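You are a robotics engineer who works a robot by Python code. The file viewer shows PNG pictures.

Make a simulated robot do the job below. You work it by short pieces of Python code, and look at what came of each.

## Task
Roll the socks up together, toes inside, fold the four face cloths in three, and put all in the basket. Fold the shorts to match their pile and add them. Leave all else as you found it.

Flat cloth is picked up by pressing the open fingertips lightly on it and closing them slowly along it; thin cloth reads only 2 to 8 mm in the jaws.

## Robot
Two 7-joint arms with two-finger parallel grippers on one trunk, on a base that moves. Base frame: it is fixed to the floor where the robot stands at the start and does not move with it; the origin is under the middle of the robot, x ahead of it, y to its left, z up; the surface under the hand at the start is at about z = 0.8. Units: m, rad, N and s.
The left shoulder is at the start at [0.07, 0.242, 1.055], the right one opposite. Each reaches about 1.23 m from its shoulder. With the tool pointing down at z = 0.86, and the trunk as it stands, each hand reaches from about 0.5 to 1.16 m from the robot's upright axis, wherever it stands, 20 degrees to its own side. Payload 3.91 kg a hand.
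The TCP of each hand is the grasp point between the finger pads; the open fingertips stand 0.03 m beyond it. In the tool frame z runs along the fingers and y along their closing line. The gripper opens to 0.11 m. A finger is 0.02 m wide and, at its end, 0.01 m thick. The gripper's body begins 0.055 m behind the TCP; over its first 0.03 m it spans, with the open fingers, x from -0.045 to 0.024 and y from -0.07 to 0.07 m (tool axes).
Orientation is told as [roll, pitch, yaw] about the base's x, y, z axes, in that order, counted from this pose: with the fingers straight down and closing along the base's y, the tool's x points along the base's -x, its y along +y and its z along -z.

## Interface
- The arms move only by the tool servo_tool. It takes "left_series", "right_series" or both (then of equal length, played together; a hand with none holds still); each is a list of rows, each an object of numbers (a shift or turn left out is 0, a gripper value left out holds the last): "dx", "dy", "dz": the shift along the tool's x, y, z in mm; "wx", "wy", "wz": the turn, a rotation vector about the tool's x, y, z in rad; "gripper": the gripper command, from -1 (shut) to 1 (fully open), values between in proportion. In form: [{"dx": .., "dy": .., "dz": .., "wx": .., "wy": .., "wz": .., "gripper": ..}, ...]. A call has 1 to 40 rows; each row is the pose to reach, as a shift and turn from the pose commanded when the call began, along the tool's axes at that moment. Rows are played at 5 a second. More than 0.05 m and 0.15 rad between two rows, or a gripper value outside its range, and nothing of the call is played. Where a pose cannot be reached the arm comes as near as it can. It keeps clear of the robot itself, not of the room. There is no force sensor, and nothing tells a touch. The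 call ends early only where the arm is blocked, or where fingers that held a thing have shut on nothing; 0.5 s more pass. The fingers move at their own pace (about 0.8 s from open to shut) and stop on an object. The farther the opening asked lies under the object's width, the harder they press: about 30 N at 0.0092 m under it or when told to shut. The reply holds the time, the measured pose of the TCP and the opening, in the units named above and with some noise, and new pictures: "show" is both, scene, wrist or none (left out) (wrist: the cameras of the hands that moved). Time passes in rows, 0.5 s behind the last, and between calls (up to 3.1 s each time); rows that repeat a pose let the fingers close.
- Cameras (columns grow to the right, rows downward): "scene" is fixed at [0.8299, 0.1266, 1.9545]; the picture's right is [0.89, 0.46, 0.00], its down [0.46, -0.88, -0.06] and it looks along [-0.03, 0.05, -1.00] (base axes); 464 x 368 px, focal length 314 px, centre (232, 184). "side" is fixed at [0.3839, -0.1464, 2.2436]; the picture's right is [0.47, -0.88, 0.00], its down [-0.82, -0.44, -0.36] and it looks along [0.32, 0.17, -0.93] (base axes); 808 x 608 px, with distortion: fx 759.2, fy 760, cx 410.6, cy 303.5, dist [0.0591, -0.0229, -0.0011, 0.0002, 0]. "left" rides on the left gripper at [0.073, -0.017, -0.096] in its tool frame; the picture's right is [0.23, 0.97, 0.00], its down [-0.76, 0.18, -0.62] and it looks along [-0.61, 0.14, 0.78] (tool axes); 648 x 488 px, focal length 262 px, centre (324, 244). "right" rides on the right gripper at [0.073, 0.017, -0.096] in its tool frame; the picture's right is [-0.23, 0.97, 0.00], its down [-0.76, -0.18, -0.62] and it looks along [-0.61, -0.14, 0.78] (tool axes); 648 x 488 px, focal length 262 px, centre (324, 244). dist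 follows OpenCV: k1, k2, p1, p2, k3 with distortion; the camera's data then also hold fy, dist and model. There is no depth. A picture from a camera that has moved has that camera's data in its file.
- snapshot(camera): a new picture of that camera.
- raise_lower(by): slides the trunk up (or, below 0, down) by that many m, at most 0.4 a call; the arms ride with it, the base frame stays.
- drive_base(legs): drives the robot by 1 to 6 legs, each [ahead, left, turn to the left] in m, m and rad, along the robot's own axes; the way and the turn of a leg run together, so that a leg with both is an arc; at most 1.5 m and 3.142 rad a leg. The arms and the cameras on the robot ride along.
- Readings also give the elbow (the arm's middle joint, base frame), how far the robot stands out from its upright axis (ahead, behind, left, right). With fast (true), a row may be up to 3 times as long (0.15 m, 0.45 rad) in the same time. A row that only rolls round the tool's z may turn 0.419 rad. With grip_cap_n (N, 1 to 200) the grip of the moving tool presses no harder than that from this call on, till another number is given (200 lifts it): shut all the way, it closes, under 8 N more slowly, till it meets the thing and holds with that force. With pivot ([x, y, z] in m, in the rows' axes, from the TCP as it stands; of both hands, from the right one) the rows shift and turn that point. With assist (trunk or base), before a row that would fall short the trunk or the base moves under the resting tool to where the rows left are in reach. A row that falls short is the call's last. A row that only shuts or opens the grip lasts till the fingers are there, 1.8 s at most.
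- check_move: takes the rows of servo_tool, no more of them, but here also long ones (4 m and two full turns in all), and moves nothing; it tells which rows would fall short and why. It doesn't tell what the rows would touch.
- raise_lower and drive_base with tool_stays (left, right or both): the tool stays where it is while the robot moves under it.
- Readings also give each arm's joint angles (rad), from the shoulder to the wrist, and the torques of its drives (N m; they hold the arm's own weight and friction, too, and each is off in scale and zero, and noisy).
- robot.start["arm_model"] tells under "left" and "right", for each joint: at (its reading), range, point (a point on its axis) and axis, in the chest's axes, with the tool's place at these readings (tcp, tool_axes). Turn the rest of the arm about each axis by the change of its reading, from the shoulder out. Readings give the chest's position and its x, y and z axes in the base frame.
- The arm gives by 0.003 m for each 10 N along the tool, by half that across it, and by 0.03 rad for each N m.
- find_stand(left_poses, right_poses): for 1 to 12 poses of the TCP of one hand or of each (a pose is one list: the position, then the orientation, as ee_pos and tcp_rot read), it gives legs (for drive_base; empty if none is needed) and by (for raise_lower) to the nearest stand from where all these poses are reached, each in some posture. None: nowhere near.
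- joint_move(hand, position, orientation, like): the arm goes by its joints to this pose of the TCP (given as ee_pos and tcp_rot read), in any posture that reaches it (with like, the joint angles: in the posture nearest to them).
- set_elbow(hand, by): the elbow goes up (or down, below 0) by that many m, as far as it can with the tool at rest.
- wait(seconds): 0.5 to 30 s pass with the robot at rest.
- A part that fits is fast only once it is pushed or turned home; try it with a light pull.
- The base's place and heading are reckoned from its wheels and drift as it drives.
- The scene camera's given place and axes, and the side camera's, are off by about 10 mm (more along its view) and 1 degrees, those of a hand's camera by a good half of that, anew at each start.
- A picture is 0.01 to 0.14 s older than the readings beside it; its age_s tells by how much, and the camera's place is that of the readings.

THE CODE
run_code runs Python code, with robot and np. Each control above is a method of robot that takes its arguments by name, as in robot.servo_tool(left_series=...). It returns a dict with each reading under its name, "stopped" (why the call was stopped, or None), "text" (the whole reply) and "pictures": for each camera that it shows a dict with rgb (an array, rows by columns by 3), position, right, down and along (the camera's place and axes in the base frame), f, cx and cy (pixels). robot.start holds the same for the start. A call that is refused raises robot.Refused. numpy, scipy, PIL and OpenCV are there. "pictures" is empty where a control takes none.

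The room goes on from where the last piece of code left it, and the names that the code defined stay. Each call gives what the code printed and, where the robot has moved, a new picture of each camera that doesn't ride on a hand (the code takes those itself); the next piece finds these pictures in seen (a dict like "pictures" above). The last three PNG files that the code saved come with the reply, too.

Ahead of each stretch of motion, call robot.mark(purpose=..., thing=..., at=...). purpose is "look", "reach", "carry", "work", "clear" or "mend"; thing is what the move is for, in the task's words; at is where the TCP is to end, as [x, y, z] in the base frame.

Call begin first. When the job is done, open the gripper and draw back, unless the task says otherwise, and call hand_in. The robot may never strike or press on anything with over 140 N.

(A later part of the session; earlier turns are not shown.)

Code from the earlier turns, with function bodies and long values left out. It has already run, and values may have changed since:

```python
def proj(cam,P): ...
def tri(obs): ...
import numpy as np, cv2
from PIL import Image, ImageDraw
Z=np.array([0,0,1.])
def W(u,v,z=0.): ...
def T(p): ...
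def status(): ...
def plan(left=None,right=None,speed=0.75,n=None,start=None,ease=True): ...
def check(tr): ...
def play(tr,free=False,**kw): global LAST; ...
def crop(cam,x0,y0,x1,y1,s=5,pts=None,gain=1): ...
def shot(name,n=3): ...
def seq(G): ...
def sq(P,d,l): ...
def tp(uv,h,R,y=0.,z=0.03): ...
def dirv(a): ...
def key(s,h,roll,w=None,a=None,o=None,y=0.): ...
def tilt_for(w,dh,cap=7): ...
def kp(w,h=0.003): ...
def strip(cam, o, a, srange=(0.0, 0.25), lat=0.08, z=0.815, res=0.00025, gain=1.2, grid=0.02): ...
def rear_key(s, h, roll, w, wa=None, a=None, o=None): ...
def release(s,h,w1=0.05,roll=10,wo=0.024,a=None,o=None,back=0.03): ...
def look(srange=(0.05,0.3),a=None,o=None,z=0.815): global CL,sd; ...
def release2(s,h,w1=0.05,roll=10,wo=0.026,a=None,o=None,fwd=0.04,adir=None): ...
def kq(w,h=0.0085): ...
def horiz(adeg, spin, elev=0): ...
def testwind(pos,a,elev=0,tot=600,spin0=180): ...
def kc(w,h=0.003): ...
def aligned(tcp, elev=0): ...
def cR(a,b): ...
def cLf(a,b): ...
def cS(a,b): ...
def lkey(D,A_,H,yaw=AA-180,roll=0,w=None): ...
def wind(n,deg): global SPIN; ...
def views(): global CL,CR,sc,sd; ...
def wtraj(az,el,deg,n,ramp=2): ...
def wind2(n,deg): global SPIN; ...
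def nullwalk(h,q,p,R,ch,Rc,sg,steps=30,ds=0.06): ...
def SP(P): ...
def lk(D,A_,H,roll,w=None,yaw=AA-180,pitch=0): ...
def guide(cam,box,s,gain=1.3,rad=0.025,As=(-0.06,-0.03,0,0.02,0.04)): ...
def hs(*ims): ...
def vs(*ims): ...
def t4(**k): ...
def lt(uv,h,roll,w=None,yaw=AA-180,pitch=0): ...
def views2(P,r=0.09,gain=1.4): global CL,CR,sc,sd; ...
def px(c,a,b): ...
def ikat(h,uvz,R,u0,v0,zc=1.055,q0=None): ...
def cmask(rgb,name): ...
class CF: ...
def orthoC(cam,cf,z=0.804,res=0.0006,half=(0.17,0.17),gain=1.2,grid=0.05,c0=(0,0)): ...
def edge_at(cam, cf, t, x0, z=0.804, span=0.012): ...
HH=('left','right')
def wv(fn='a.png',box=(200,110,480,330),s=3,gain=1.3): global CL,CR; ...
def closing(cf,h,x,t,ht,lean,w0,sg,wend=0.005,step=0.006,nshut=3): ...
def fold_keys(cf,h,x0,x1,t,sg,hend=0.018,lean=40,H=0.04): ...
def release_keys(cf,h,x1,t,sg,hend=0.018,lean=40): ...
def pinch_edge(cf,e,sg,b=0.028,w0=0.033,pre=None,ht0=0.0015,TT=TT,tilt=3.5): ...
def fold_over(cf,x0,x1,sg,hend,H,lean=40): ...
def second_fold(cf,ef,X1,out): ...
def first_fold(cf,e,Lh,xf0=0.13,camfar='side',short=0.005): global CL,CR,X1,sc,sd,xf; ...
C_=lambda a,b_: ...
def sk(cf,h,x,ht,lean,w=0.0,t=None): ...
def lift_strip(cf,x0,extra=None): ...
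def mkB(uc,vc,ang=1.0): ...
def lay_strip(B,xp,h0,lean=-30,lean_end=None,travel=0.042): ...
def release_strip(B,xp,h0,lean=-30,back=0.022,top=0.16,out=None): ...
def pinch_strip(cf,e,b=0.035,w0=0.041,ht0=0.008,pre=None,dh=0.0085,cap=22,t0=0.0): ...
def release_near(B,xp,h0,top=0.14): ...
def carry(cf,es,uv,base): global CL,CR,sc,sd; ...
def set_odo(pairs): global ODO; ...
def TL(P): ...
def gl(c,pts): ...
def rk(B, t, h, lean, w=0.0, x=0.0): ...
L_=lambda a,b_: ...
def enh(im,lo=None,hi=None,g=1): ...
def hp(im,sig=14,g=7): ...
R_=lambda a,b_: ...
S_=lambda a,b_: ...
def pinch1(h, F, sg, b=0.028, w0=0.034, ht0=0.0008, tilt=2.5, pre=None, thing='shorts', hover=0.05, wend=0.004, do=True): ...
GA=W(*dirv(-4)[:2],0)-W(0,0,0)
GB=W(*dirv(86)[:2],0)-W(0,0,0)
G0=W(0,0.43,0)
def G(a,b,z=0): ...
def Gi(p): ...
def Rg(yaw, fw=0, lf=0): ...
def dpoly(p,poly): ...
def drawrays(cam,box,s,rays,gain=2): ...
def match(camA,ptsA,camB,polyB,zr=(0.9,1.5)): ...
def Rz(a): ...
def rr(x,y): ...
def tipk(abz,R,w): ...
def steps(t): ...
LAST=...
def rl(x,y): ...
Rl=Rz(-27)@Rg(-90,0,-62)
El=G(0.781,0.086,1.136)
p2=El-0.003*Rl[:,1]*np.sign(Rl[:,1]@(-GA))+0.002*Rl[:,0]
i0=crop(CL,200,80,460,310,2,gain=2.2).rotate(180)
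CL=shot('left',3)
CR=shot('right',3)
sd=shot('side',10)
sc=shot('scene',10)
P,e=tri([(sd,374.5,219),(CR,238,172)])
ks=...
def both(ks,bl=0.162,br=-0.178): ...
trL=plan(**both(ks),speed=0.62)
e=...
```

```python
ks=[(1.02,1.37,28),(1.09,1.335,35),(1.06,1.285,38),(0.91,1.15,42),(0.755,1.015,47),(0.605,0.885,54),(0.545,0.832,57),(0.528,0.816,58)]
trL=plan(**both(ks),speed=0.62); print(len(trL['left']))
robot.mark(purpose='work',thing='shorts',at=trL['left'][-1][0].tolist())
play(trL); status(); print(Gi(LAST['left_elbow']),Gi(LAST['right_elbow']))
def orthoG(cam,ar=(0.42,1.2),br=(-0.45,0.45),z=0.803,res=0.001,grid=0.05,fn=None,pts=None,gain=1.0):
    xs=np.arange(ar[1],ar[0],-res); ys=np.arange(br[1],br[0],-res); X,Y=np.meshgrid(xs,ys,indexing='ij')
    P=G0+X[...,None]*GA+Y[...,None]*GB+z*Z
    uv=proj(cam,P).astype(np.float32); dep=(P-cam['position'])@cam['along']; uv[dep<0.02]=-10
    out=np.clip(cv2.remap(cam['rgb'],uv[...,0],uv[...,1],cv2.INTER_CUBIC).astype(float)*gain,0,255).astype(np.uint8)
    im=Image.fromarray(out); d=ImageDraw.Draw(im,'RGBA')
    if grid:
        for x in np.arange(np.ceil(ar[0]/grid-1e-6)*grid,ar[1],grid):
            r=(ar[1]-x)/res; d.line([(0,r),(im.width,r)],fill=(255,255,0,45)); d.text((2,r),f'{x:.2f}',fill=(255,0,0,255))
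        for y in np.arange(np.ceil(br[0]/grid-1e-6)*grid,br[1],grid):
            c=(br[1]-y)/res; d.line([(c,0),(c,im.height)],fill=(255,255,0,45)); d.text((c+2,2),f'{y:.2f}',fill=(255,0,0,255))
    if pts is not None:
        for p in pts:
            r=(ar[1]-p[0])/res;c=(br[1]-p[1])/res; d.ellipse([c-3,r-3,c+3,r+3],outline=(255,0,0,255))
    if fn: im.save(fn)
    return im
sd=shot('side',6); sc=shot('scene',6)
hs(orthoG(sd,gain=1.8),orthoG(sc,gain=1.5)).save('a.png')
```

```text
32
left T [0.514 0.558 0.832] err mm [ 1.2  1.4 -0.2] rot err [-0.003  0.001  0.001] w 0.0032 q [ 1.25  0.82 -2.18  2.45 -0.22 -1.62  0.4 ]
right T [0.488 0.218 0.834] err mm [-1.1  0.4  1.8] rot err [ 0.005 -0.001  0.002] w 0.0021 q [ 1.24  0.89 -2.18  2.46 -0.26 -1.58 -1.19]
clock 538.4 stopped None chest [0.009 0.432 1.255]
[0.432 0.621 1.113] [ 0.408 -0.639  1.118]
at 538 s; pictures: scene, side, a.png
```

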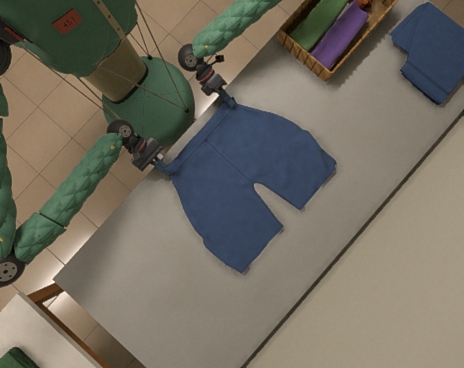

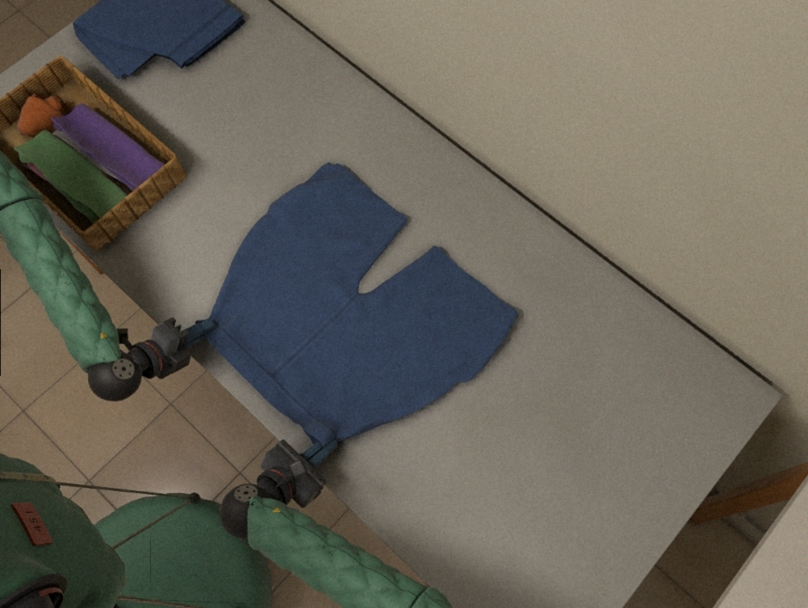

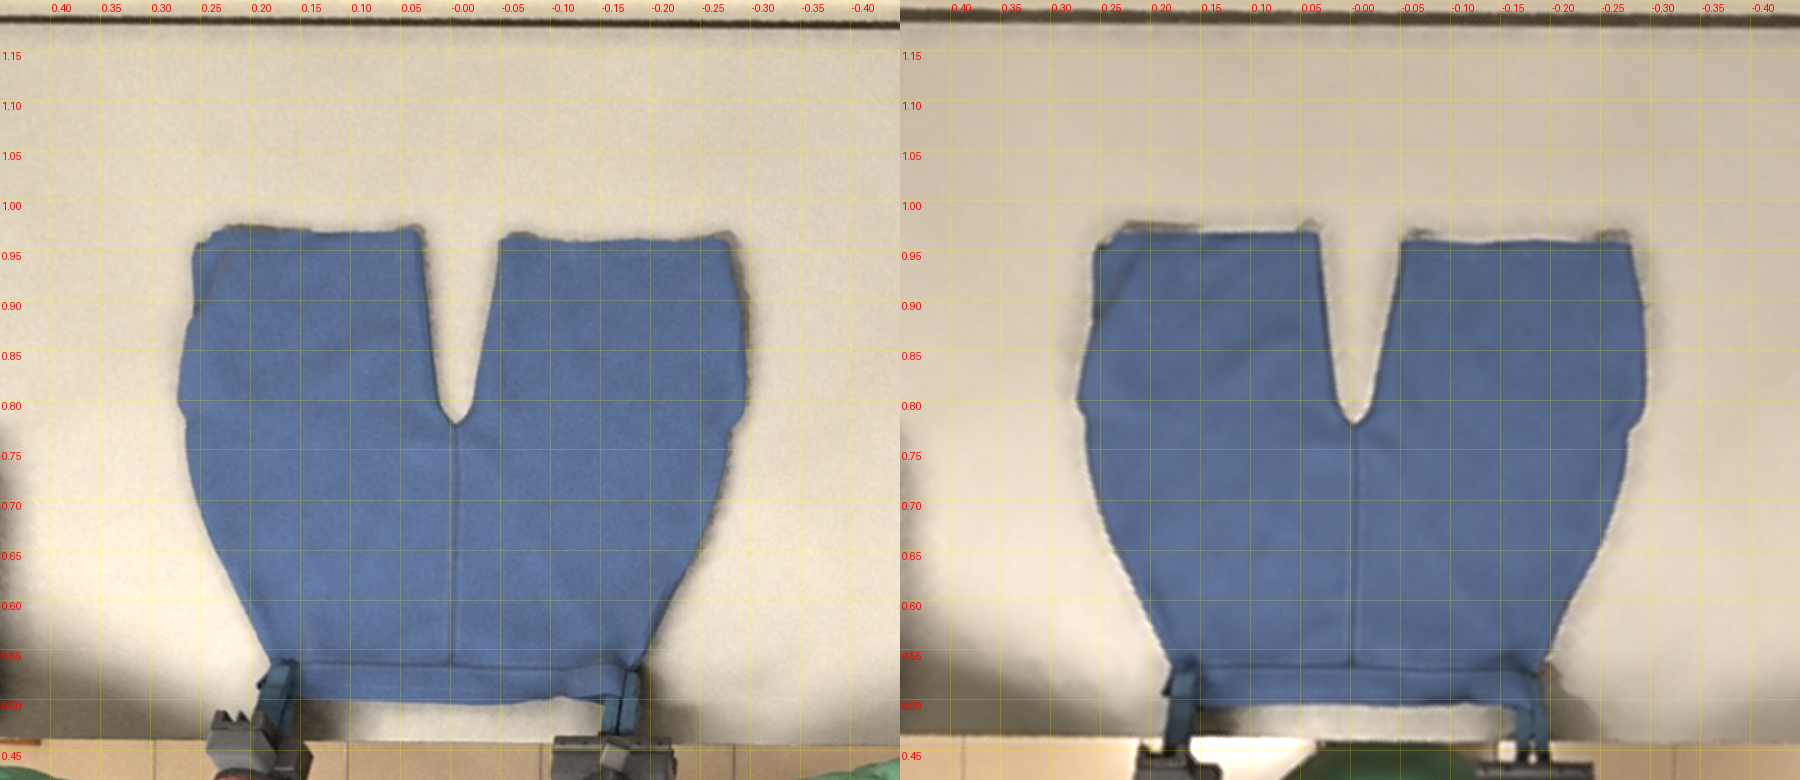

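```python
sd=shot('side',25); CL=shot('left',3); CR=shot('right',3)
hs(enh(orthoG(sd,(0.74,1.0),(0.12,0.32),res=0.0004,grid=0.02)),enh(orthoG(sd,(0.74,1.0),(-0.33,-0.13),res=0.0004,grid=0.02))).save('a.png')
hs(crop(CL,150,0,480,330,2,gain=1.6),crop(CR,100,0,500,330,2,gain=1.9)).save('b.png')
```

```text
at 538 s; pictures: a.png, b.png
```

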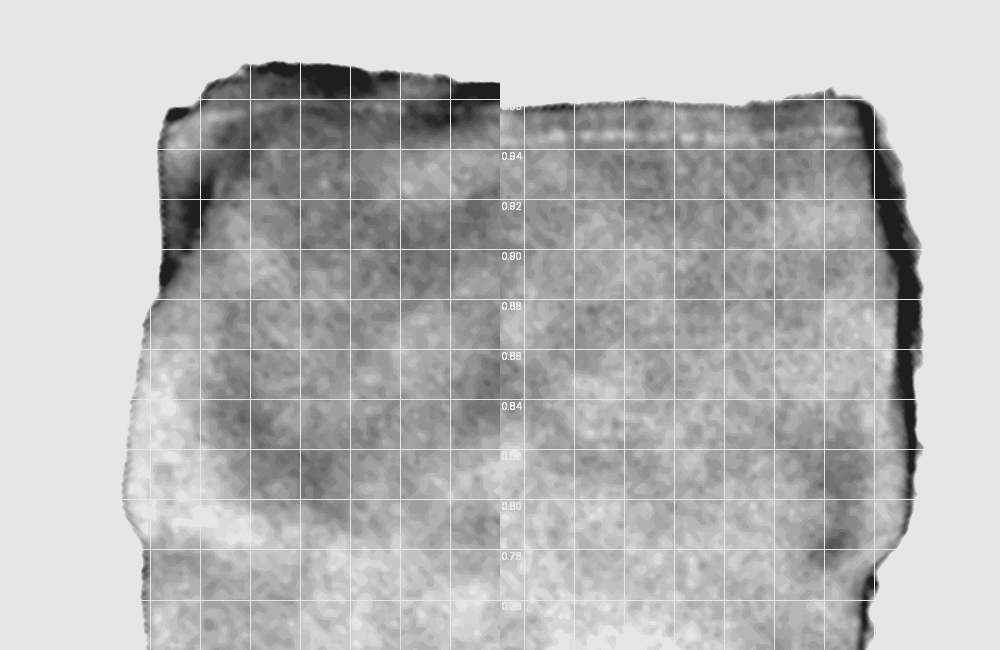

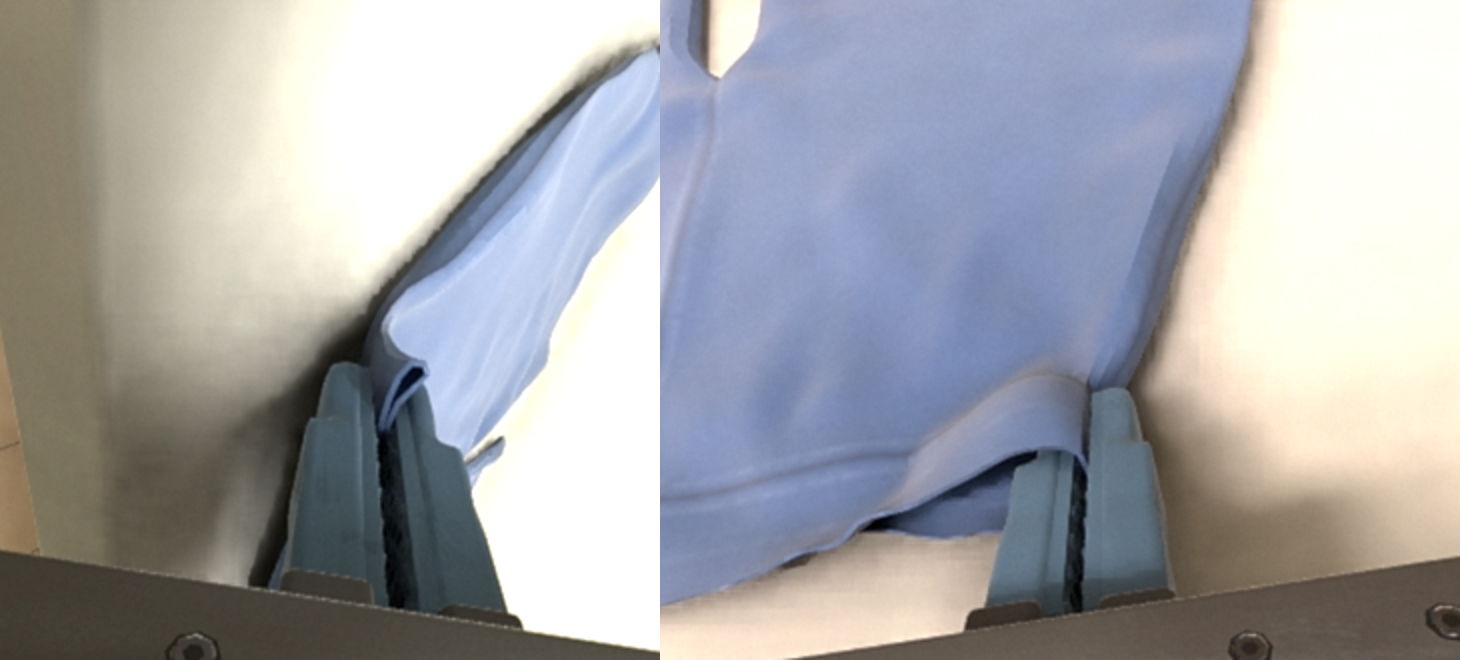

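```python
def Tab(a,b): return T(G(a,b))[:2]
FF=mkB(*Tab(0.5,-0.005),86.0); print(FF.uv(0,0),FF.uv(0.1,0),FF.uv(0,0.1),FF.ang)
def ab(h,a,x,ht,lean,w,sg=1,wref=None): return FF.key(h,x,-(a-0.5),ht,lean,w,sg,wref)   # x: from the centre seam, to the left
bl,br=0.162,-0.178
tr=dict(left=[tipk((0.528,bl,0.818),Rg(-90,58),0.013),tipk((0.520,bl,0.818),Rg(-90,59),0.014),tipk((0.503,bl,0.818),Rg(-90,61),0.014),tipk((0.488,bl,0.822),Rg(-90,62),0.016)],
        right=[tipk((0.528,br,0.816),Rg(180,58),0.013),tipk((0.520,br,0.816),Rg(180,59),0.016),tipk((0.503,br,0.817),Rg(180,61),0.016),tipk((0.486,br,0.82),Rg(180,62),0.016)])
tr=plan(left=[tipk((0.492,0.13,0.87),Rg(-80,50),0.03),tipk((0.515,-0.02,0.90),Rg(-35,20),0.04),ab('left',0.525,-0.16,0.055,-4,0.04)],
        right=[tipk((0.50,-0.19,0.87),Rg(180,52),0.03),tipk((0.72,-0.24,0.92),Rg(180,20),0.04),ab('right',0.925,-0.245,0.065,-4,0.045)],speed=0.72,start=tr)
print(len(tr['left']),steps(tr['left']),steps(tr['right']),Gi(tr['left'][-1][0]),Gi(tr['right'][-1][0])); r=check(tr)
print(min(np.linalg.norm(l[0]-r_[0]) for l,r_ in zip(tr['left'],tr['right'])))
```

```text
[0.498 0.39 ] [0.505 0.49 ] [0.399 0.397] 86.0
22 (np.float64(0.030935813965639453), 0.12947436543625607) (np.float64(0.03600694606308323), 0.08173699601205774) [ 0.525 -0.187  0.884] [ 0.925 -0.275  0.893]
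left hand would fall short: row 6, 7, 8, 9, 10, 11 (row 6: joint 4 at its end (1 is at the shoulder); short by 0.017 m and 0.07 rad; another posture of the arm reaches the last pose; with assist the robot looks for a place from which the rows are in reach)
right hand would fall short: row 5, 6, 7, 8, 9 (row 5: joint 4 at its end (1 is at the shoulder); short by 0.011 m and 0.035 rad; another posture of the arm reaches the last pose; with assist the robot looks for a place from which the rows are in reach)
0.30450436574806666
at 538 s; pictures: scene, side
```

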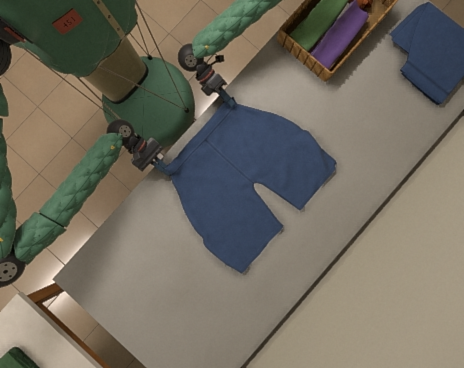

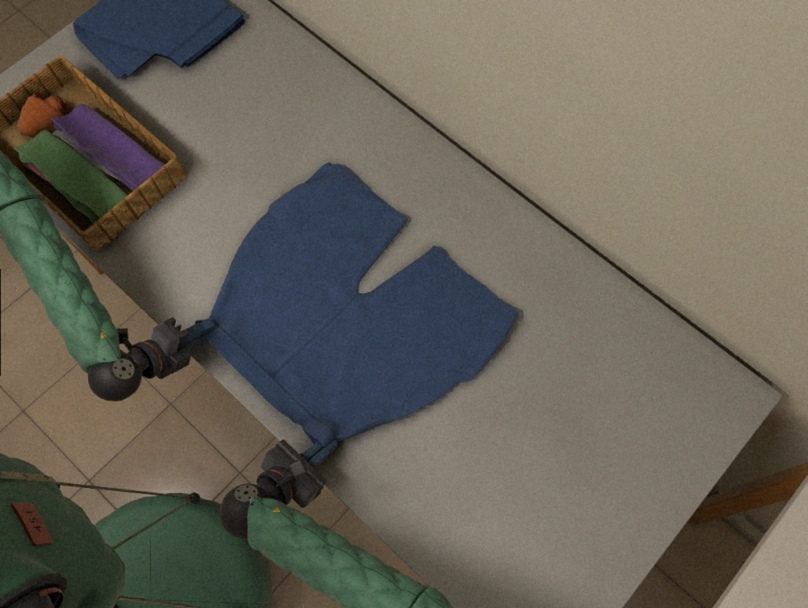

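```python
tr=dict(left=[tipk((0.528,bl,0.818),Rg(-90,58),0.013),tipk((0.520,bl,0.818),Rg(-90,59),0.014),tipk((0.503,bl,0.818),Rg(-90,62),0.014),tipk((0.489,bl,0.822),Rg(-90,65),0.016),tipk((0.498,bl-0.005,0.843),Rg(-90,65),0.02)],
        right=[tipk((0.528,br,0.816),Rg(180,58),0.013),tipk((0.520,br,0.816),Rg(180,59),0.016),tipk((0.503,br,0.817),Rg(180,62),0.016),tipk((0.487,br,0.82),Rg(180,65),0.016),tipk((0.495,br-0.003,0.843),Rg(180,65),0.02)])
tr=plan(left=[tipk((0.54,0.10,0.87),Rg(-80,52),0.03),tipk((0.545,-0.04,0.885),Rg(-35,20),0.04),ab('left',0.525,-0.16,0.055,-4,0.04)],
        right=[tipk((0.56,-0.19,0.875),Rg(180,52),0.03),tipk((0.75,-0.24,0.91),Rg(180,20),0.04),ab('right',0.925,-0.245,0.065,-4,0.045)],speed=0.75,start=tr)
print(len(tr['left']),steps(tr['left']),steps(tr['right'])); r=check(tr)
if 'every row' in r['text']:
    robot.mark(purpose='reach',thing='shorts',at=G(0.925,-0.26,0.835).tolist())
    play(tr); status(); print(Gi(LAST['left_elbow']),Gi(LAST['right_elbow']))
    CL=shot('left',3);CR=shot('right',3); sd=shot('side',6); sc=shot('scene',6)
    hs(orthoG(sd,gain=1.8),orthoG(sc,gain=1.5)).save('a.png'); hs(Image.fromarray(CL['rgb']),Image.fromarray(CR['rgb'])).save('b.png')
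```

```text
23 (np.float64(0.026240498710242366), 0.13168803812332155) (np.float64(0.03312359037997594), 0.08638378608497269)
right hand would fall short: row 6, 7 (row 6: joint 4 at its end (1 is at the shoulder); short by 0.018 m and 0.052 rad; another posture of the arm reaches the last pose; with assist the robot looks for a place from which the rows are in reach)
at 538 s; pictures: scene, side
```

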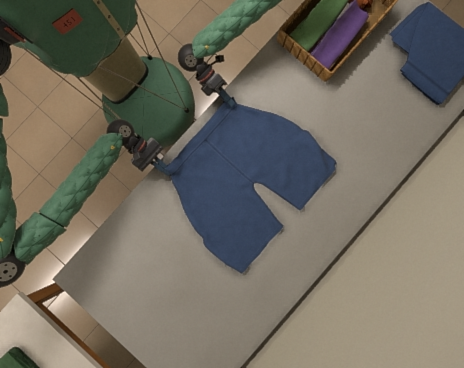

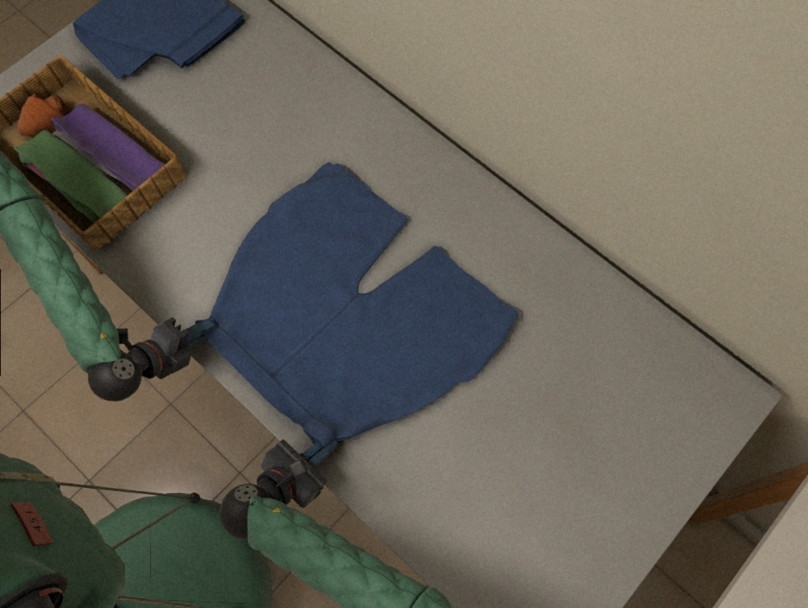

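```python
tr=dict(left=[tipk((0.528,bl,0.818),Rg(-90,58),0.013),tipk((0.520,bl,0.818),Rg(-90,59),0.014),tipk((0.503,bl,0.818),Rg(-90,62),0.014),tipk((0.489,bl,0.822),Rg(-90,65),0.016),tipk((0.498,bl-0.005,0.843),Rg(-90,65),0.02)],
        right=[tipk((0.528,br,0.816),Rg(180,58),0.013),tipk((0.520,br,0.816),Rg(180,59),0.016),tipk((0.503,br,0.817),Rg(180,62),0.016),tipk((0.487,br,0.819),Rg(180,65),0.016),tipk((0.495,br-0.035,0.822),Rg(180,62),0.016)])
tr=plan(left=[tipk((0.54,0.10,0.87),Rg(-80,52),0.03),tipk((0.545,-0.04,0.885),Rg(-35,20),0.04),ab('left',0.525,-0.16,0.055,-4,0.04)],
        right=[tipk((0.57,-0.24,0.855),Rg(180,50),0.03),tipk((0.75,-0.26,0.90),Rg(180,20),0.04),ab('right',0.925,-0.245,0.065,-4,0.045)],speed=0.75,start=tr)
print(len(tr['left']),steps(tr['left']),steps(tr['right'])); r=check(tr)
if 'every row' in r['text']:
    robot.mark(purpose='reach',thing='shorts',at=G(0.925,-0.26,0.835).tolist())
    play(tr); status(); print(Gi(LAST['left_elbow']),Gi(LAST['right_elbow']))
    CL=shot('left',3);CR=shot('right',3); sd=shot('side',6); sc=shot('scene',6)
    hs(orthoG(sd,gain=1.8),orthoG(sc,gain=1.5)).save('a.png'); hs(Image.fromarray(CL['rgb']),Image.fromarray(CR['rgb'])).save('b.png')
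```

```text
23 (np.float64(0.026240498710242366), 0.13168803812332155) (np.float64(0.03633336379741364), 0.08533420040515911)
every row is in reach
left T [0.512 0.208 0.883] err mm [ 1.7  1.1 -0.7] rot err [ 0.002 -0.003 -0.003] w 0.0401 q [ 1.16  0.17 -1.54  1.93  1.18 -1.75  1.74]
right T [0.905 0.093 0.895] err mm [1.1 1.8 1.2] rot err [-0.    -0.002  0.   ] w 0.0451 q [ 1.56  0.67 -1.87  1.34  1.68 -1.22 -2.49]
clock 544.2 stopped None chest [0.013 0.429 1.256]
[0.564 0.3   1.041] [ 0.515 -0.548  1.24 ]
at 544 s; pictures: scene, side, a.png, b.png
```

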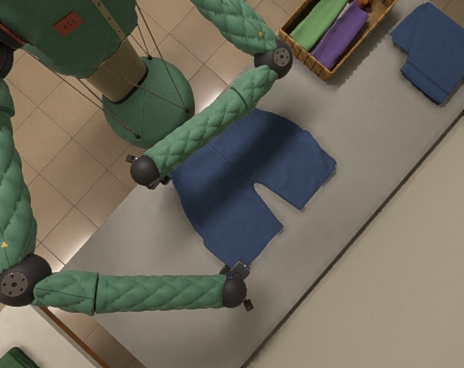

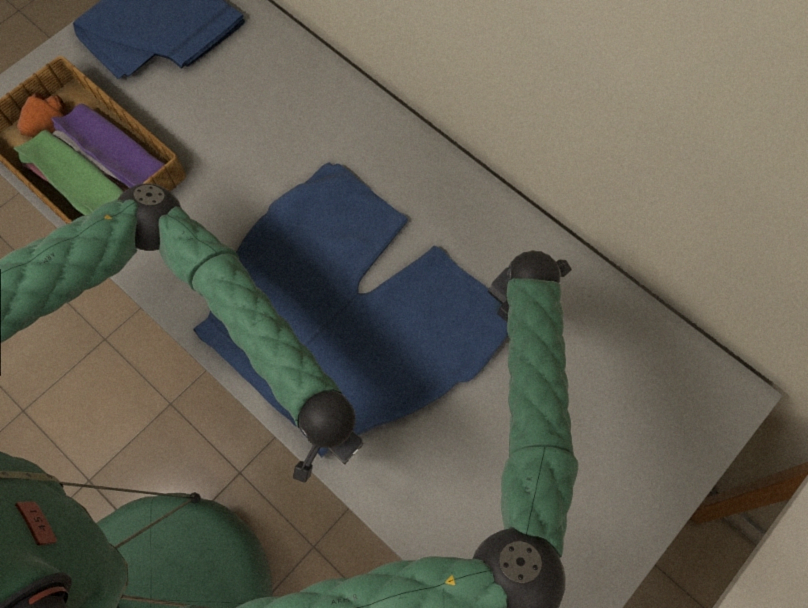

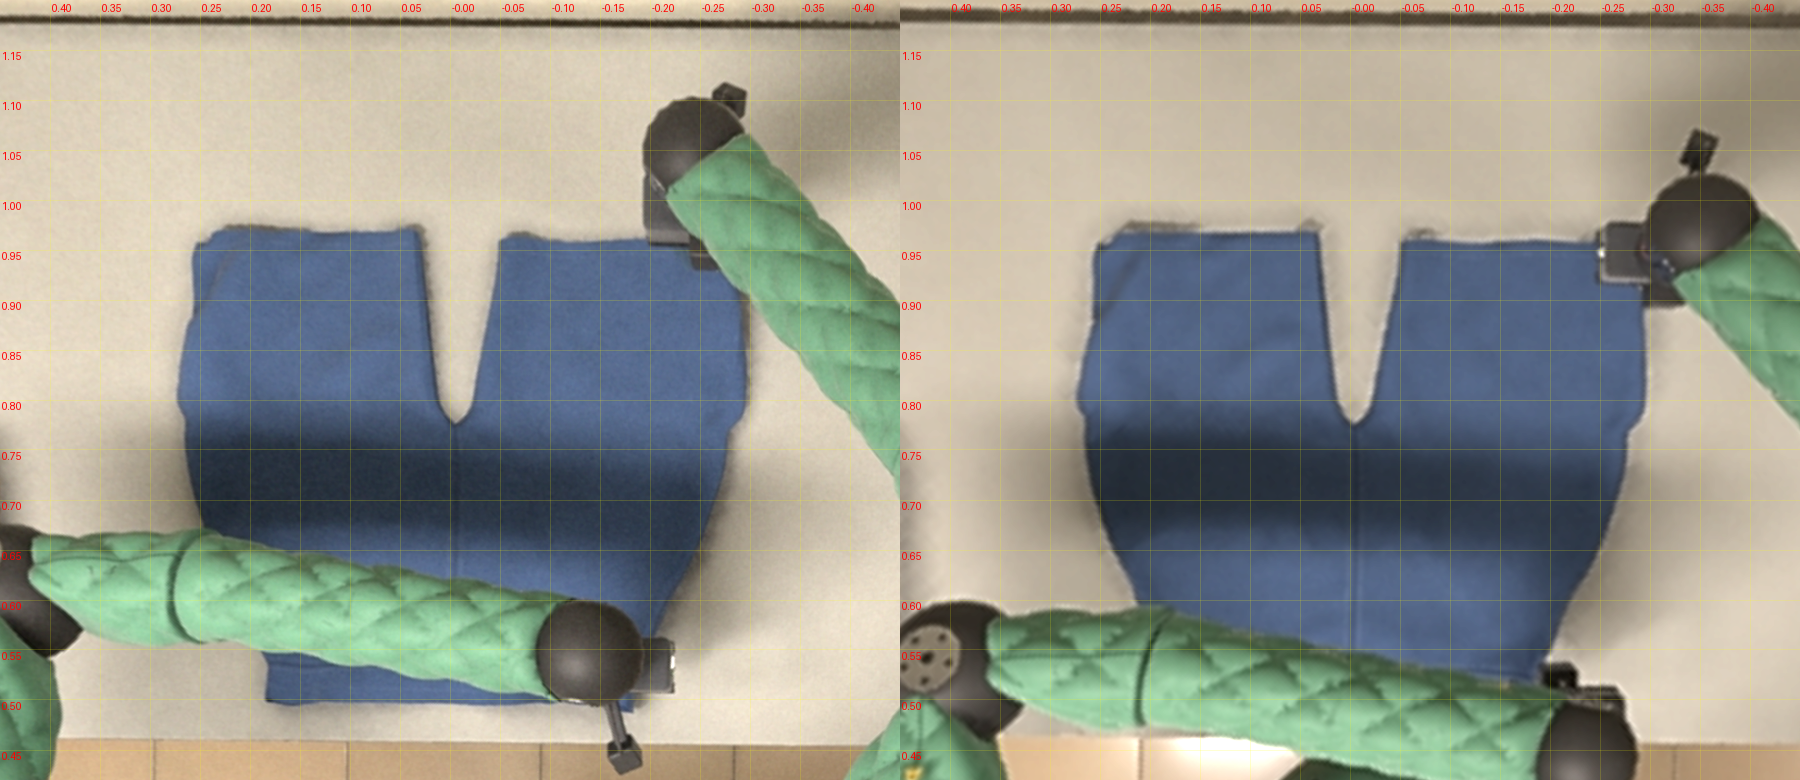

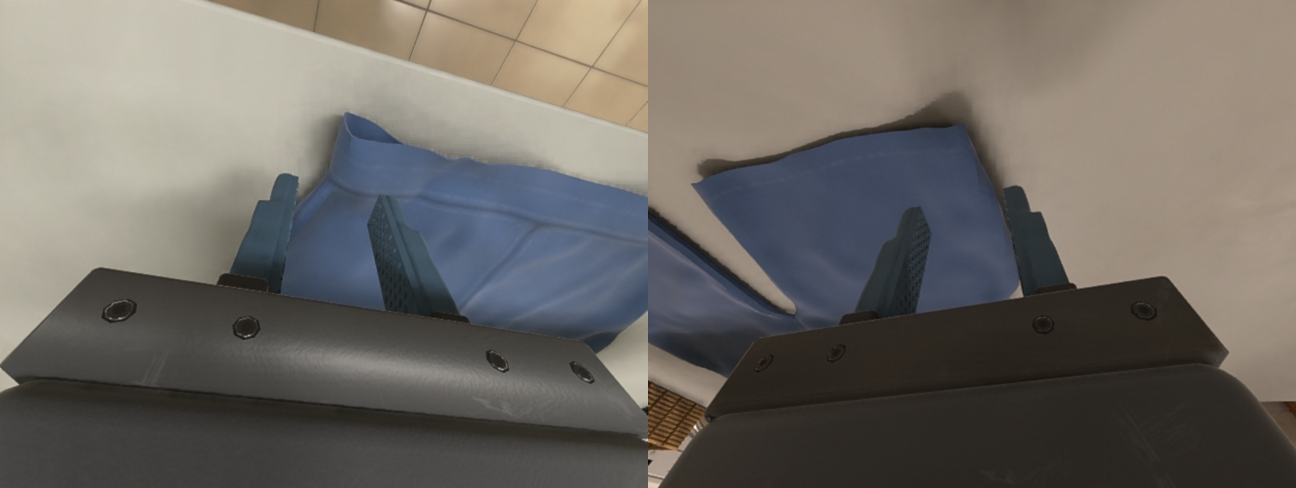

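```python
hs(orthoG(CL,(0.47,0.61),(-0.24,-0.10),z=0.808,res=0.0002,grid=0.01,gain=1.4),orthoG(CR,(0.85,0.99),(-0.33,-0.19),z=0.81,res=0.0002,grid=0.01,gain=1.9)).save('a.png')
hs(orthoG(sd,(0.47,0.61),(-0.24,-0.10),z=0.808,res=0.0002,grid=0.01,gain=1.9),orthoG(sd,(0.47,0.61),(0.10,0.24),z=0.805,res=0.0002,grid=0.01,gain=1.9)).save('b.png')
# heights of the two corners from two views
print(Gi(tri([(CR,963.5-648,125),(sd0:=sd,521,313)])[0]),Gi(tri([(CL,346,112),(sd,324,455)])[0]))
```

```text
[ 0.959 -0.278  0.818] [ 0.494 -0.182  0.804]
at 544 s; pictures: a.png, b.png
```

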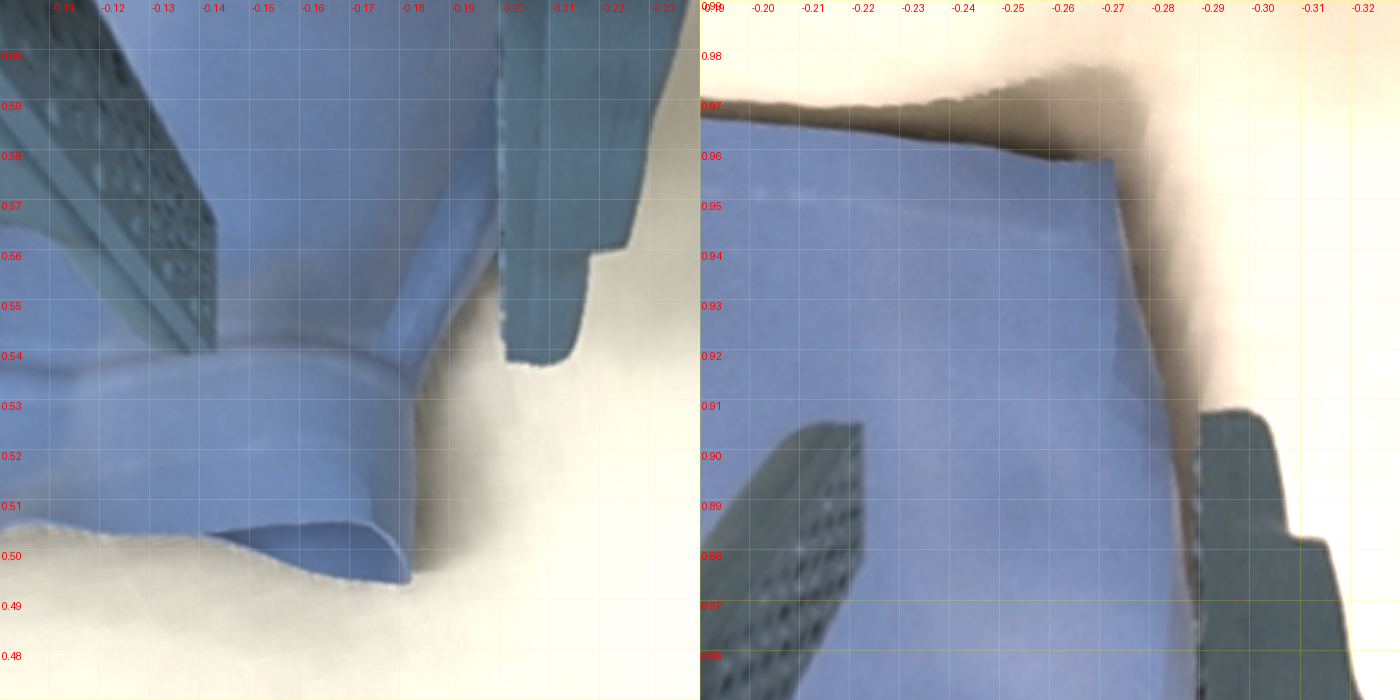

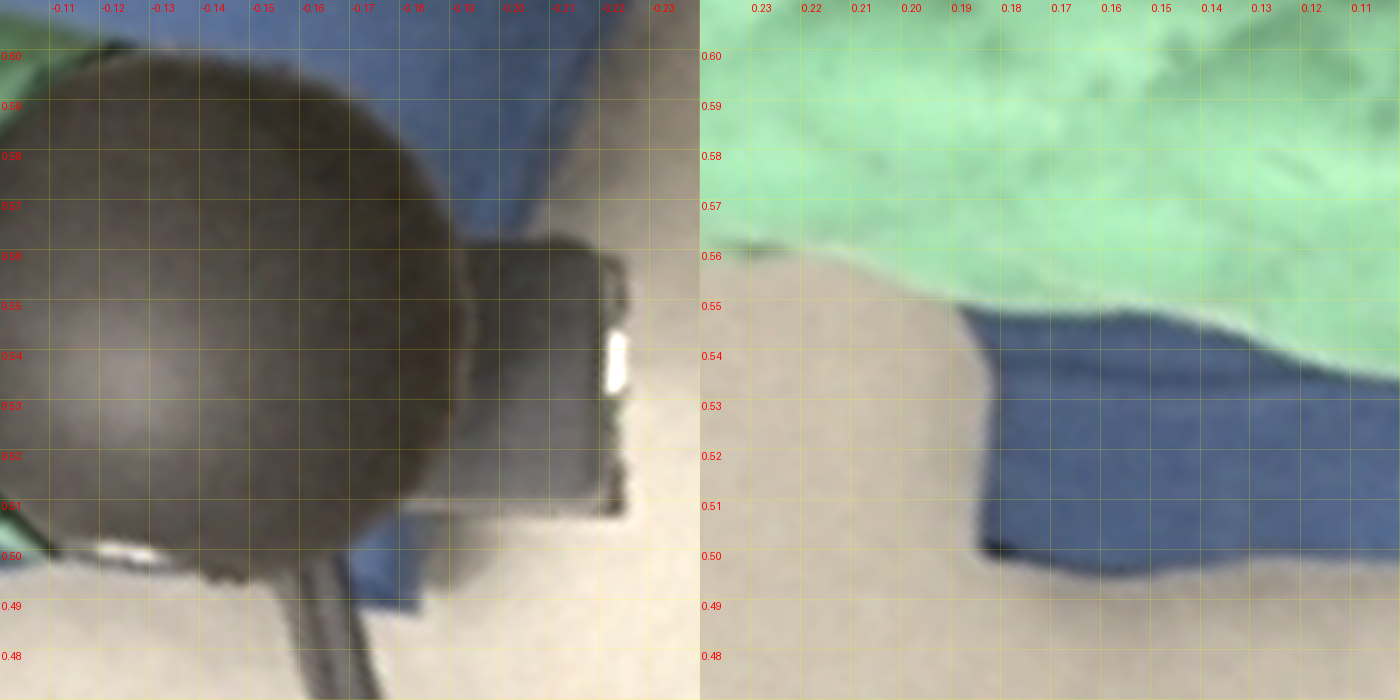

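```python
AA={'left':0.520,'right':0.928}; X0={'left':-0.148,'right':-0.242}; W0=0.044; HT0=0.0015; TL=3.0
tr=plan(**{h:[ab(h,AA[h],X0[h],0.028,-TL,W0)] for h in HH},n=3)
for h in HH:
    tr[h]+=[ab(h,AA[h],X0[h],HT0+d_,-TL,W0) for d_ in (0.012,0.004,0,0)]+closing(FF,h,X0[h],-(AA[h]-0.5),HT0,-TL,W0,1,wend=0.007)
robot.mark(purpose='reach',thing='shorts',at=tr['right'][-1][0].tolist())
play(tr); status(); print(Gi(LAST['left_elbow']),Gi(LAST['right_elbow']))
wv('a.png',box=(200,90,480,330))
```

```text
left T [0.51  0.237 0.833] err mm [1.9 0.7 1.6] rot err [ 0.    -0.004 -0.003] w 0.0045 q [ 1.11  0.23 -1.59  1.95  1.11 -1.68  1.71]
right T [0.909 0.116 0.834] err mm [1.3 1.6 2.9] rot err [ 0.003 -0.001  0.   ] w 0.0066 q [ 1.5   0.61 -1.89  1.28  1.66 -1.17 -2.48]
clock 547.3 stopped None chest [0.012 0.429 1.254]
[0.549 0.334 1.018] [ 0.531 -0.521  1.21 ]
at 547 s; pictures: scene, side, a.png
```

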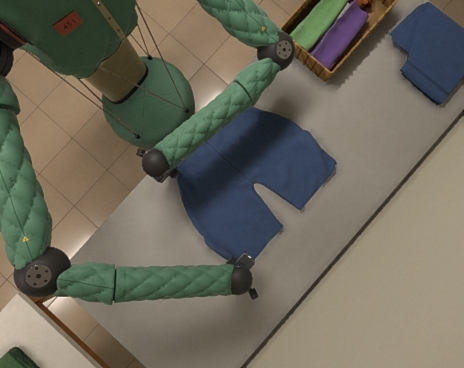

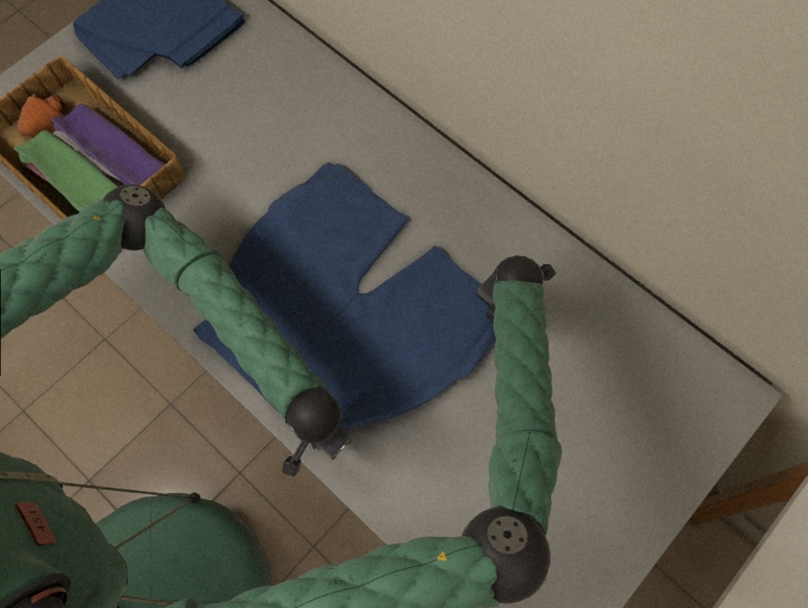

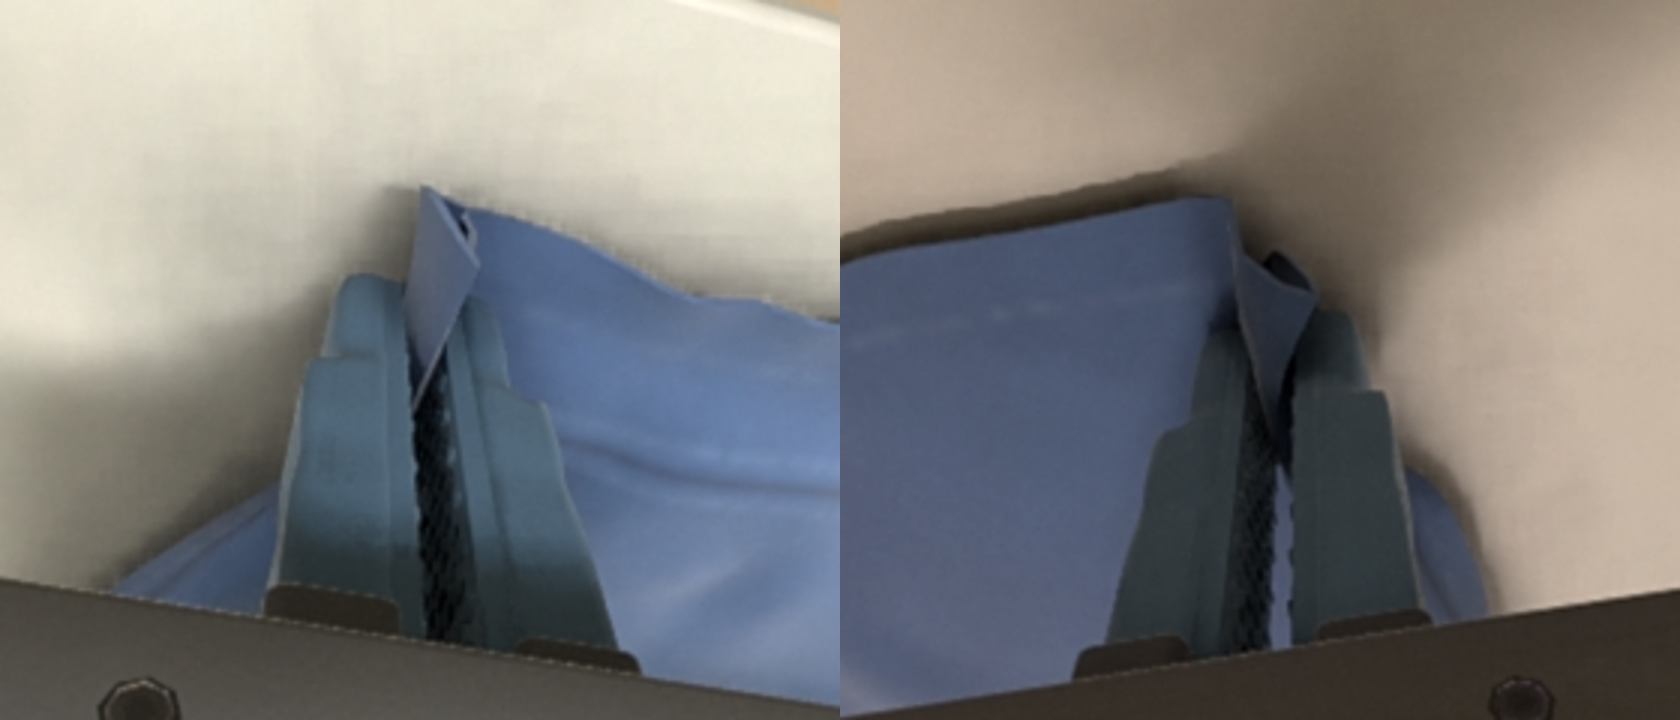

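```python
def arck(h,th,lean,xc=0.002,kr=0.93):
    R=-X0[h]+xc; t=np.radians(th)
    return ab(h,AA[h],xc-R*np.cos(t)*(1-0.04*np.sin(t)),0.004+0.012*th/180+kr*R*np.sin(t),lean,0.0,wref=0.006)
tr=plan(**{h:[arck(h,th,l) for th,l in ((15,-3),(35,0),(60,4),(90,10))] for h in HH},speed=0.6); print(len(tr['left'])); r=check(tr)
robot.mark(purpose='work',thing='shorts',at=G(0.928,0.26,0.84).tolist())
if 'every row' in r['text']:
    ok=play(tr); status(); print(Gi(LAST['left_elbow']),Gi(LAST['right_elbow']))
    sd=shot('side',3); sc=shot('scene',3); CL=shot('left',2);CR=shot('right',2)
    hs(orthoG(sd,gain=1.8),orthoG(sc,gain=1.5)).save('a.png'); hs(Image.fromarray(CL['rgb']),Image.fromarray(CR['rgb'])).save('b.png')
for a0,b0 in ((0.0,0.0),(0.05,0.13),(0.06,0.16)):
    for h in HH:
        q=np.array(LAST[h+'_joint angles'])
        for k in [arck(h,90,10),arck(h,135,25),arck(h,180,40),ab(h,AA[h],-X0[h]+0.05,0.025,35,0.03)]:
            q,e,el=ikat(h,T(k[0]),k[1],*Tab(a0,b0),1.255,q0=q); print((a0,b0),h,np.round(q,2),np.round(e,4),Gi(W(*el)).round(2))
```

```text
13
every row is in reach
left T [0.52  0.396 0.979] err mm [ 1.2  3.  -0.3] rot err [-0.003  0.001 -0.   ] w 0.0045 q [ 1.16  0.61 -1.34  2.3   1.29 -1.61  1.62]
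right T [0.926 0.368 1.069] err mm [0.2 3.8 2. ] rot err [ 0.001 -0.     0.   ] w 0.0026 q [ 1.76  0.26 -1.87  1.25  1.72 -1.53 -2.19]
clock 551.0 stopped None chest [0.013 0.434 1.255]
[0.498 0.526 1.077] [ 0.595 -0.343  1.345]
(0.0, 0.0) left [ 1.16  0.54 -1.36  2.24  1.29 -1.6   1.57] 0.0 [0.48 0.52 1.07]
(0.0, 0.0) left [ 1.    0.87 -1.28  2.31  1.33 -1.27  1.28] 0.0 [0.35 0.66 1.06]
(0.0, 0.0) left [ 0.78  1.02 -1.27  2.2   1.44 -0.9   0.91] 0.0 [0.25 0.71 1.05]
(0.0, 0.0) left [ 0.82  1.08 -1.26  2.23  1.44 -0.98  0.92] 0.0 [0.24 0.72 1.07]
(0.0, 0.0) right [ 1.75  0.34 -1.89  1.27  1.72 -1.52 -2.18] 0.0 [ 0.61 -0.35  1.34]
(0.0, 0.0) right [ 1.65 -0.08 -1.98  0.86  1.67 -1.68 -2.17] 0.0 [ 0.62 -0.12  1.29]
(0.0, 0.0) right [ 1.27 -0.35 -1.58  0.4   0.9  -1.78 -2.33] 0.0306 [0.55 0.02 1.11]
(0.0, 0.0) right [ 1.3  -0.35 -1.57  0.43  0.98 -1.73 -2.29] 0.0366 [0.55 0.02 1.13]
(0.05, 0.13) left [ 1.16  0.26 -1.42  2.18  1.23 -1.65  1.78] 0.0 [0.59 0.51 1.05]
(0.05, 0.13) left [ 1.01  0.6  -1.36  2.34  1.16 -1.36  1.57] 0.0 [0.48 0.68 1.02]
(0.05, 0.13) left [ 0.8   0.81 -1.37  2.28  1.13 -0.94  1.27] 0.0 [0.37 0.76 0.99]
(0.05, 0.13) left [ 0.84  0.86 -1.37  2.32  1.16 -1.02  1.28] 0.0 [0.37 0.78 1.01]
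(0.05, 0.13) right [ 1.8   0.59 -1.92  1.53  1.68 -1.5  -2.17] 0.0 [ 0.62 -0.35  1.35]
(0.05, 0.13) right [ 1.72  0.21 -2.    1.3   1.64 -1.63 -2.03] 0.0 [ 0.68 -0.15  1.33]
(0.05, 0.13) right [ 1.5  -0.1  -2.14  0.92  1.54 -1.71 -2.05] 0.0 [0.66 0.01 1.2 ]
(0.05, 0.13) right [ 1.51 -0.12 -2.09  0.9   1.57 -1.68 -2.06] 0.0 [0.66 0.02 1.21]
(0.06, 0.16) left [ 1.16  0.2  -1.43  2.16  1.22 -1.66  1.81] 0.0 [0.61 0.51 1.05]
(0.06, 0.16) left [ 1.01  0.54 -1.38  2.33  1.13 -1.37  1.62] 0.0 [0.51 0.68 1.01]
(0.06, 0.16) left [ 0.8   0.76 -1.4   2.28  1.07 -0.96  1.34] 0.0 [0.4  0.77 0.97]
(0.06, 0.16) left [ 0.85  0.81 -1.39  2.33  1.1  -1.04  1.35] 0.0 [0.4  0.79 1.  ]
(0.06, 0.16) right [ 1.8   0.64 -1.93  1.58  1.66 -1.5  -2.18] 0.0 [ 0.61 -0.34  1.35]
(0.06, 0.16) right [ 1.73  0.27 -2.    1.38  1.62 -1.63 -2.01] 0.0 [ 0.68 -0.15  1.33]
(0.06, 0.16) right [ 1.53 -0.03 -2.14  1.03  1.54 -1.7  -2.01] 0.0 [0.68 0.01 1.22]
(0.06, 0.16) right [ 1.53 -0.05 -2.09  1.01  1.56 -1.67 -2.01] 0.0 [0.68 0.02 1.22]
at 552 s; pictures: scene, side, a.png, b.png
```

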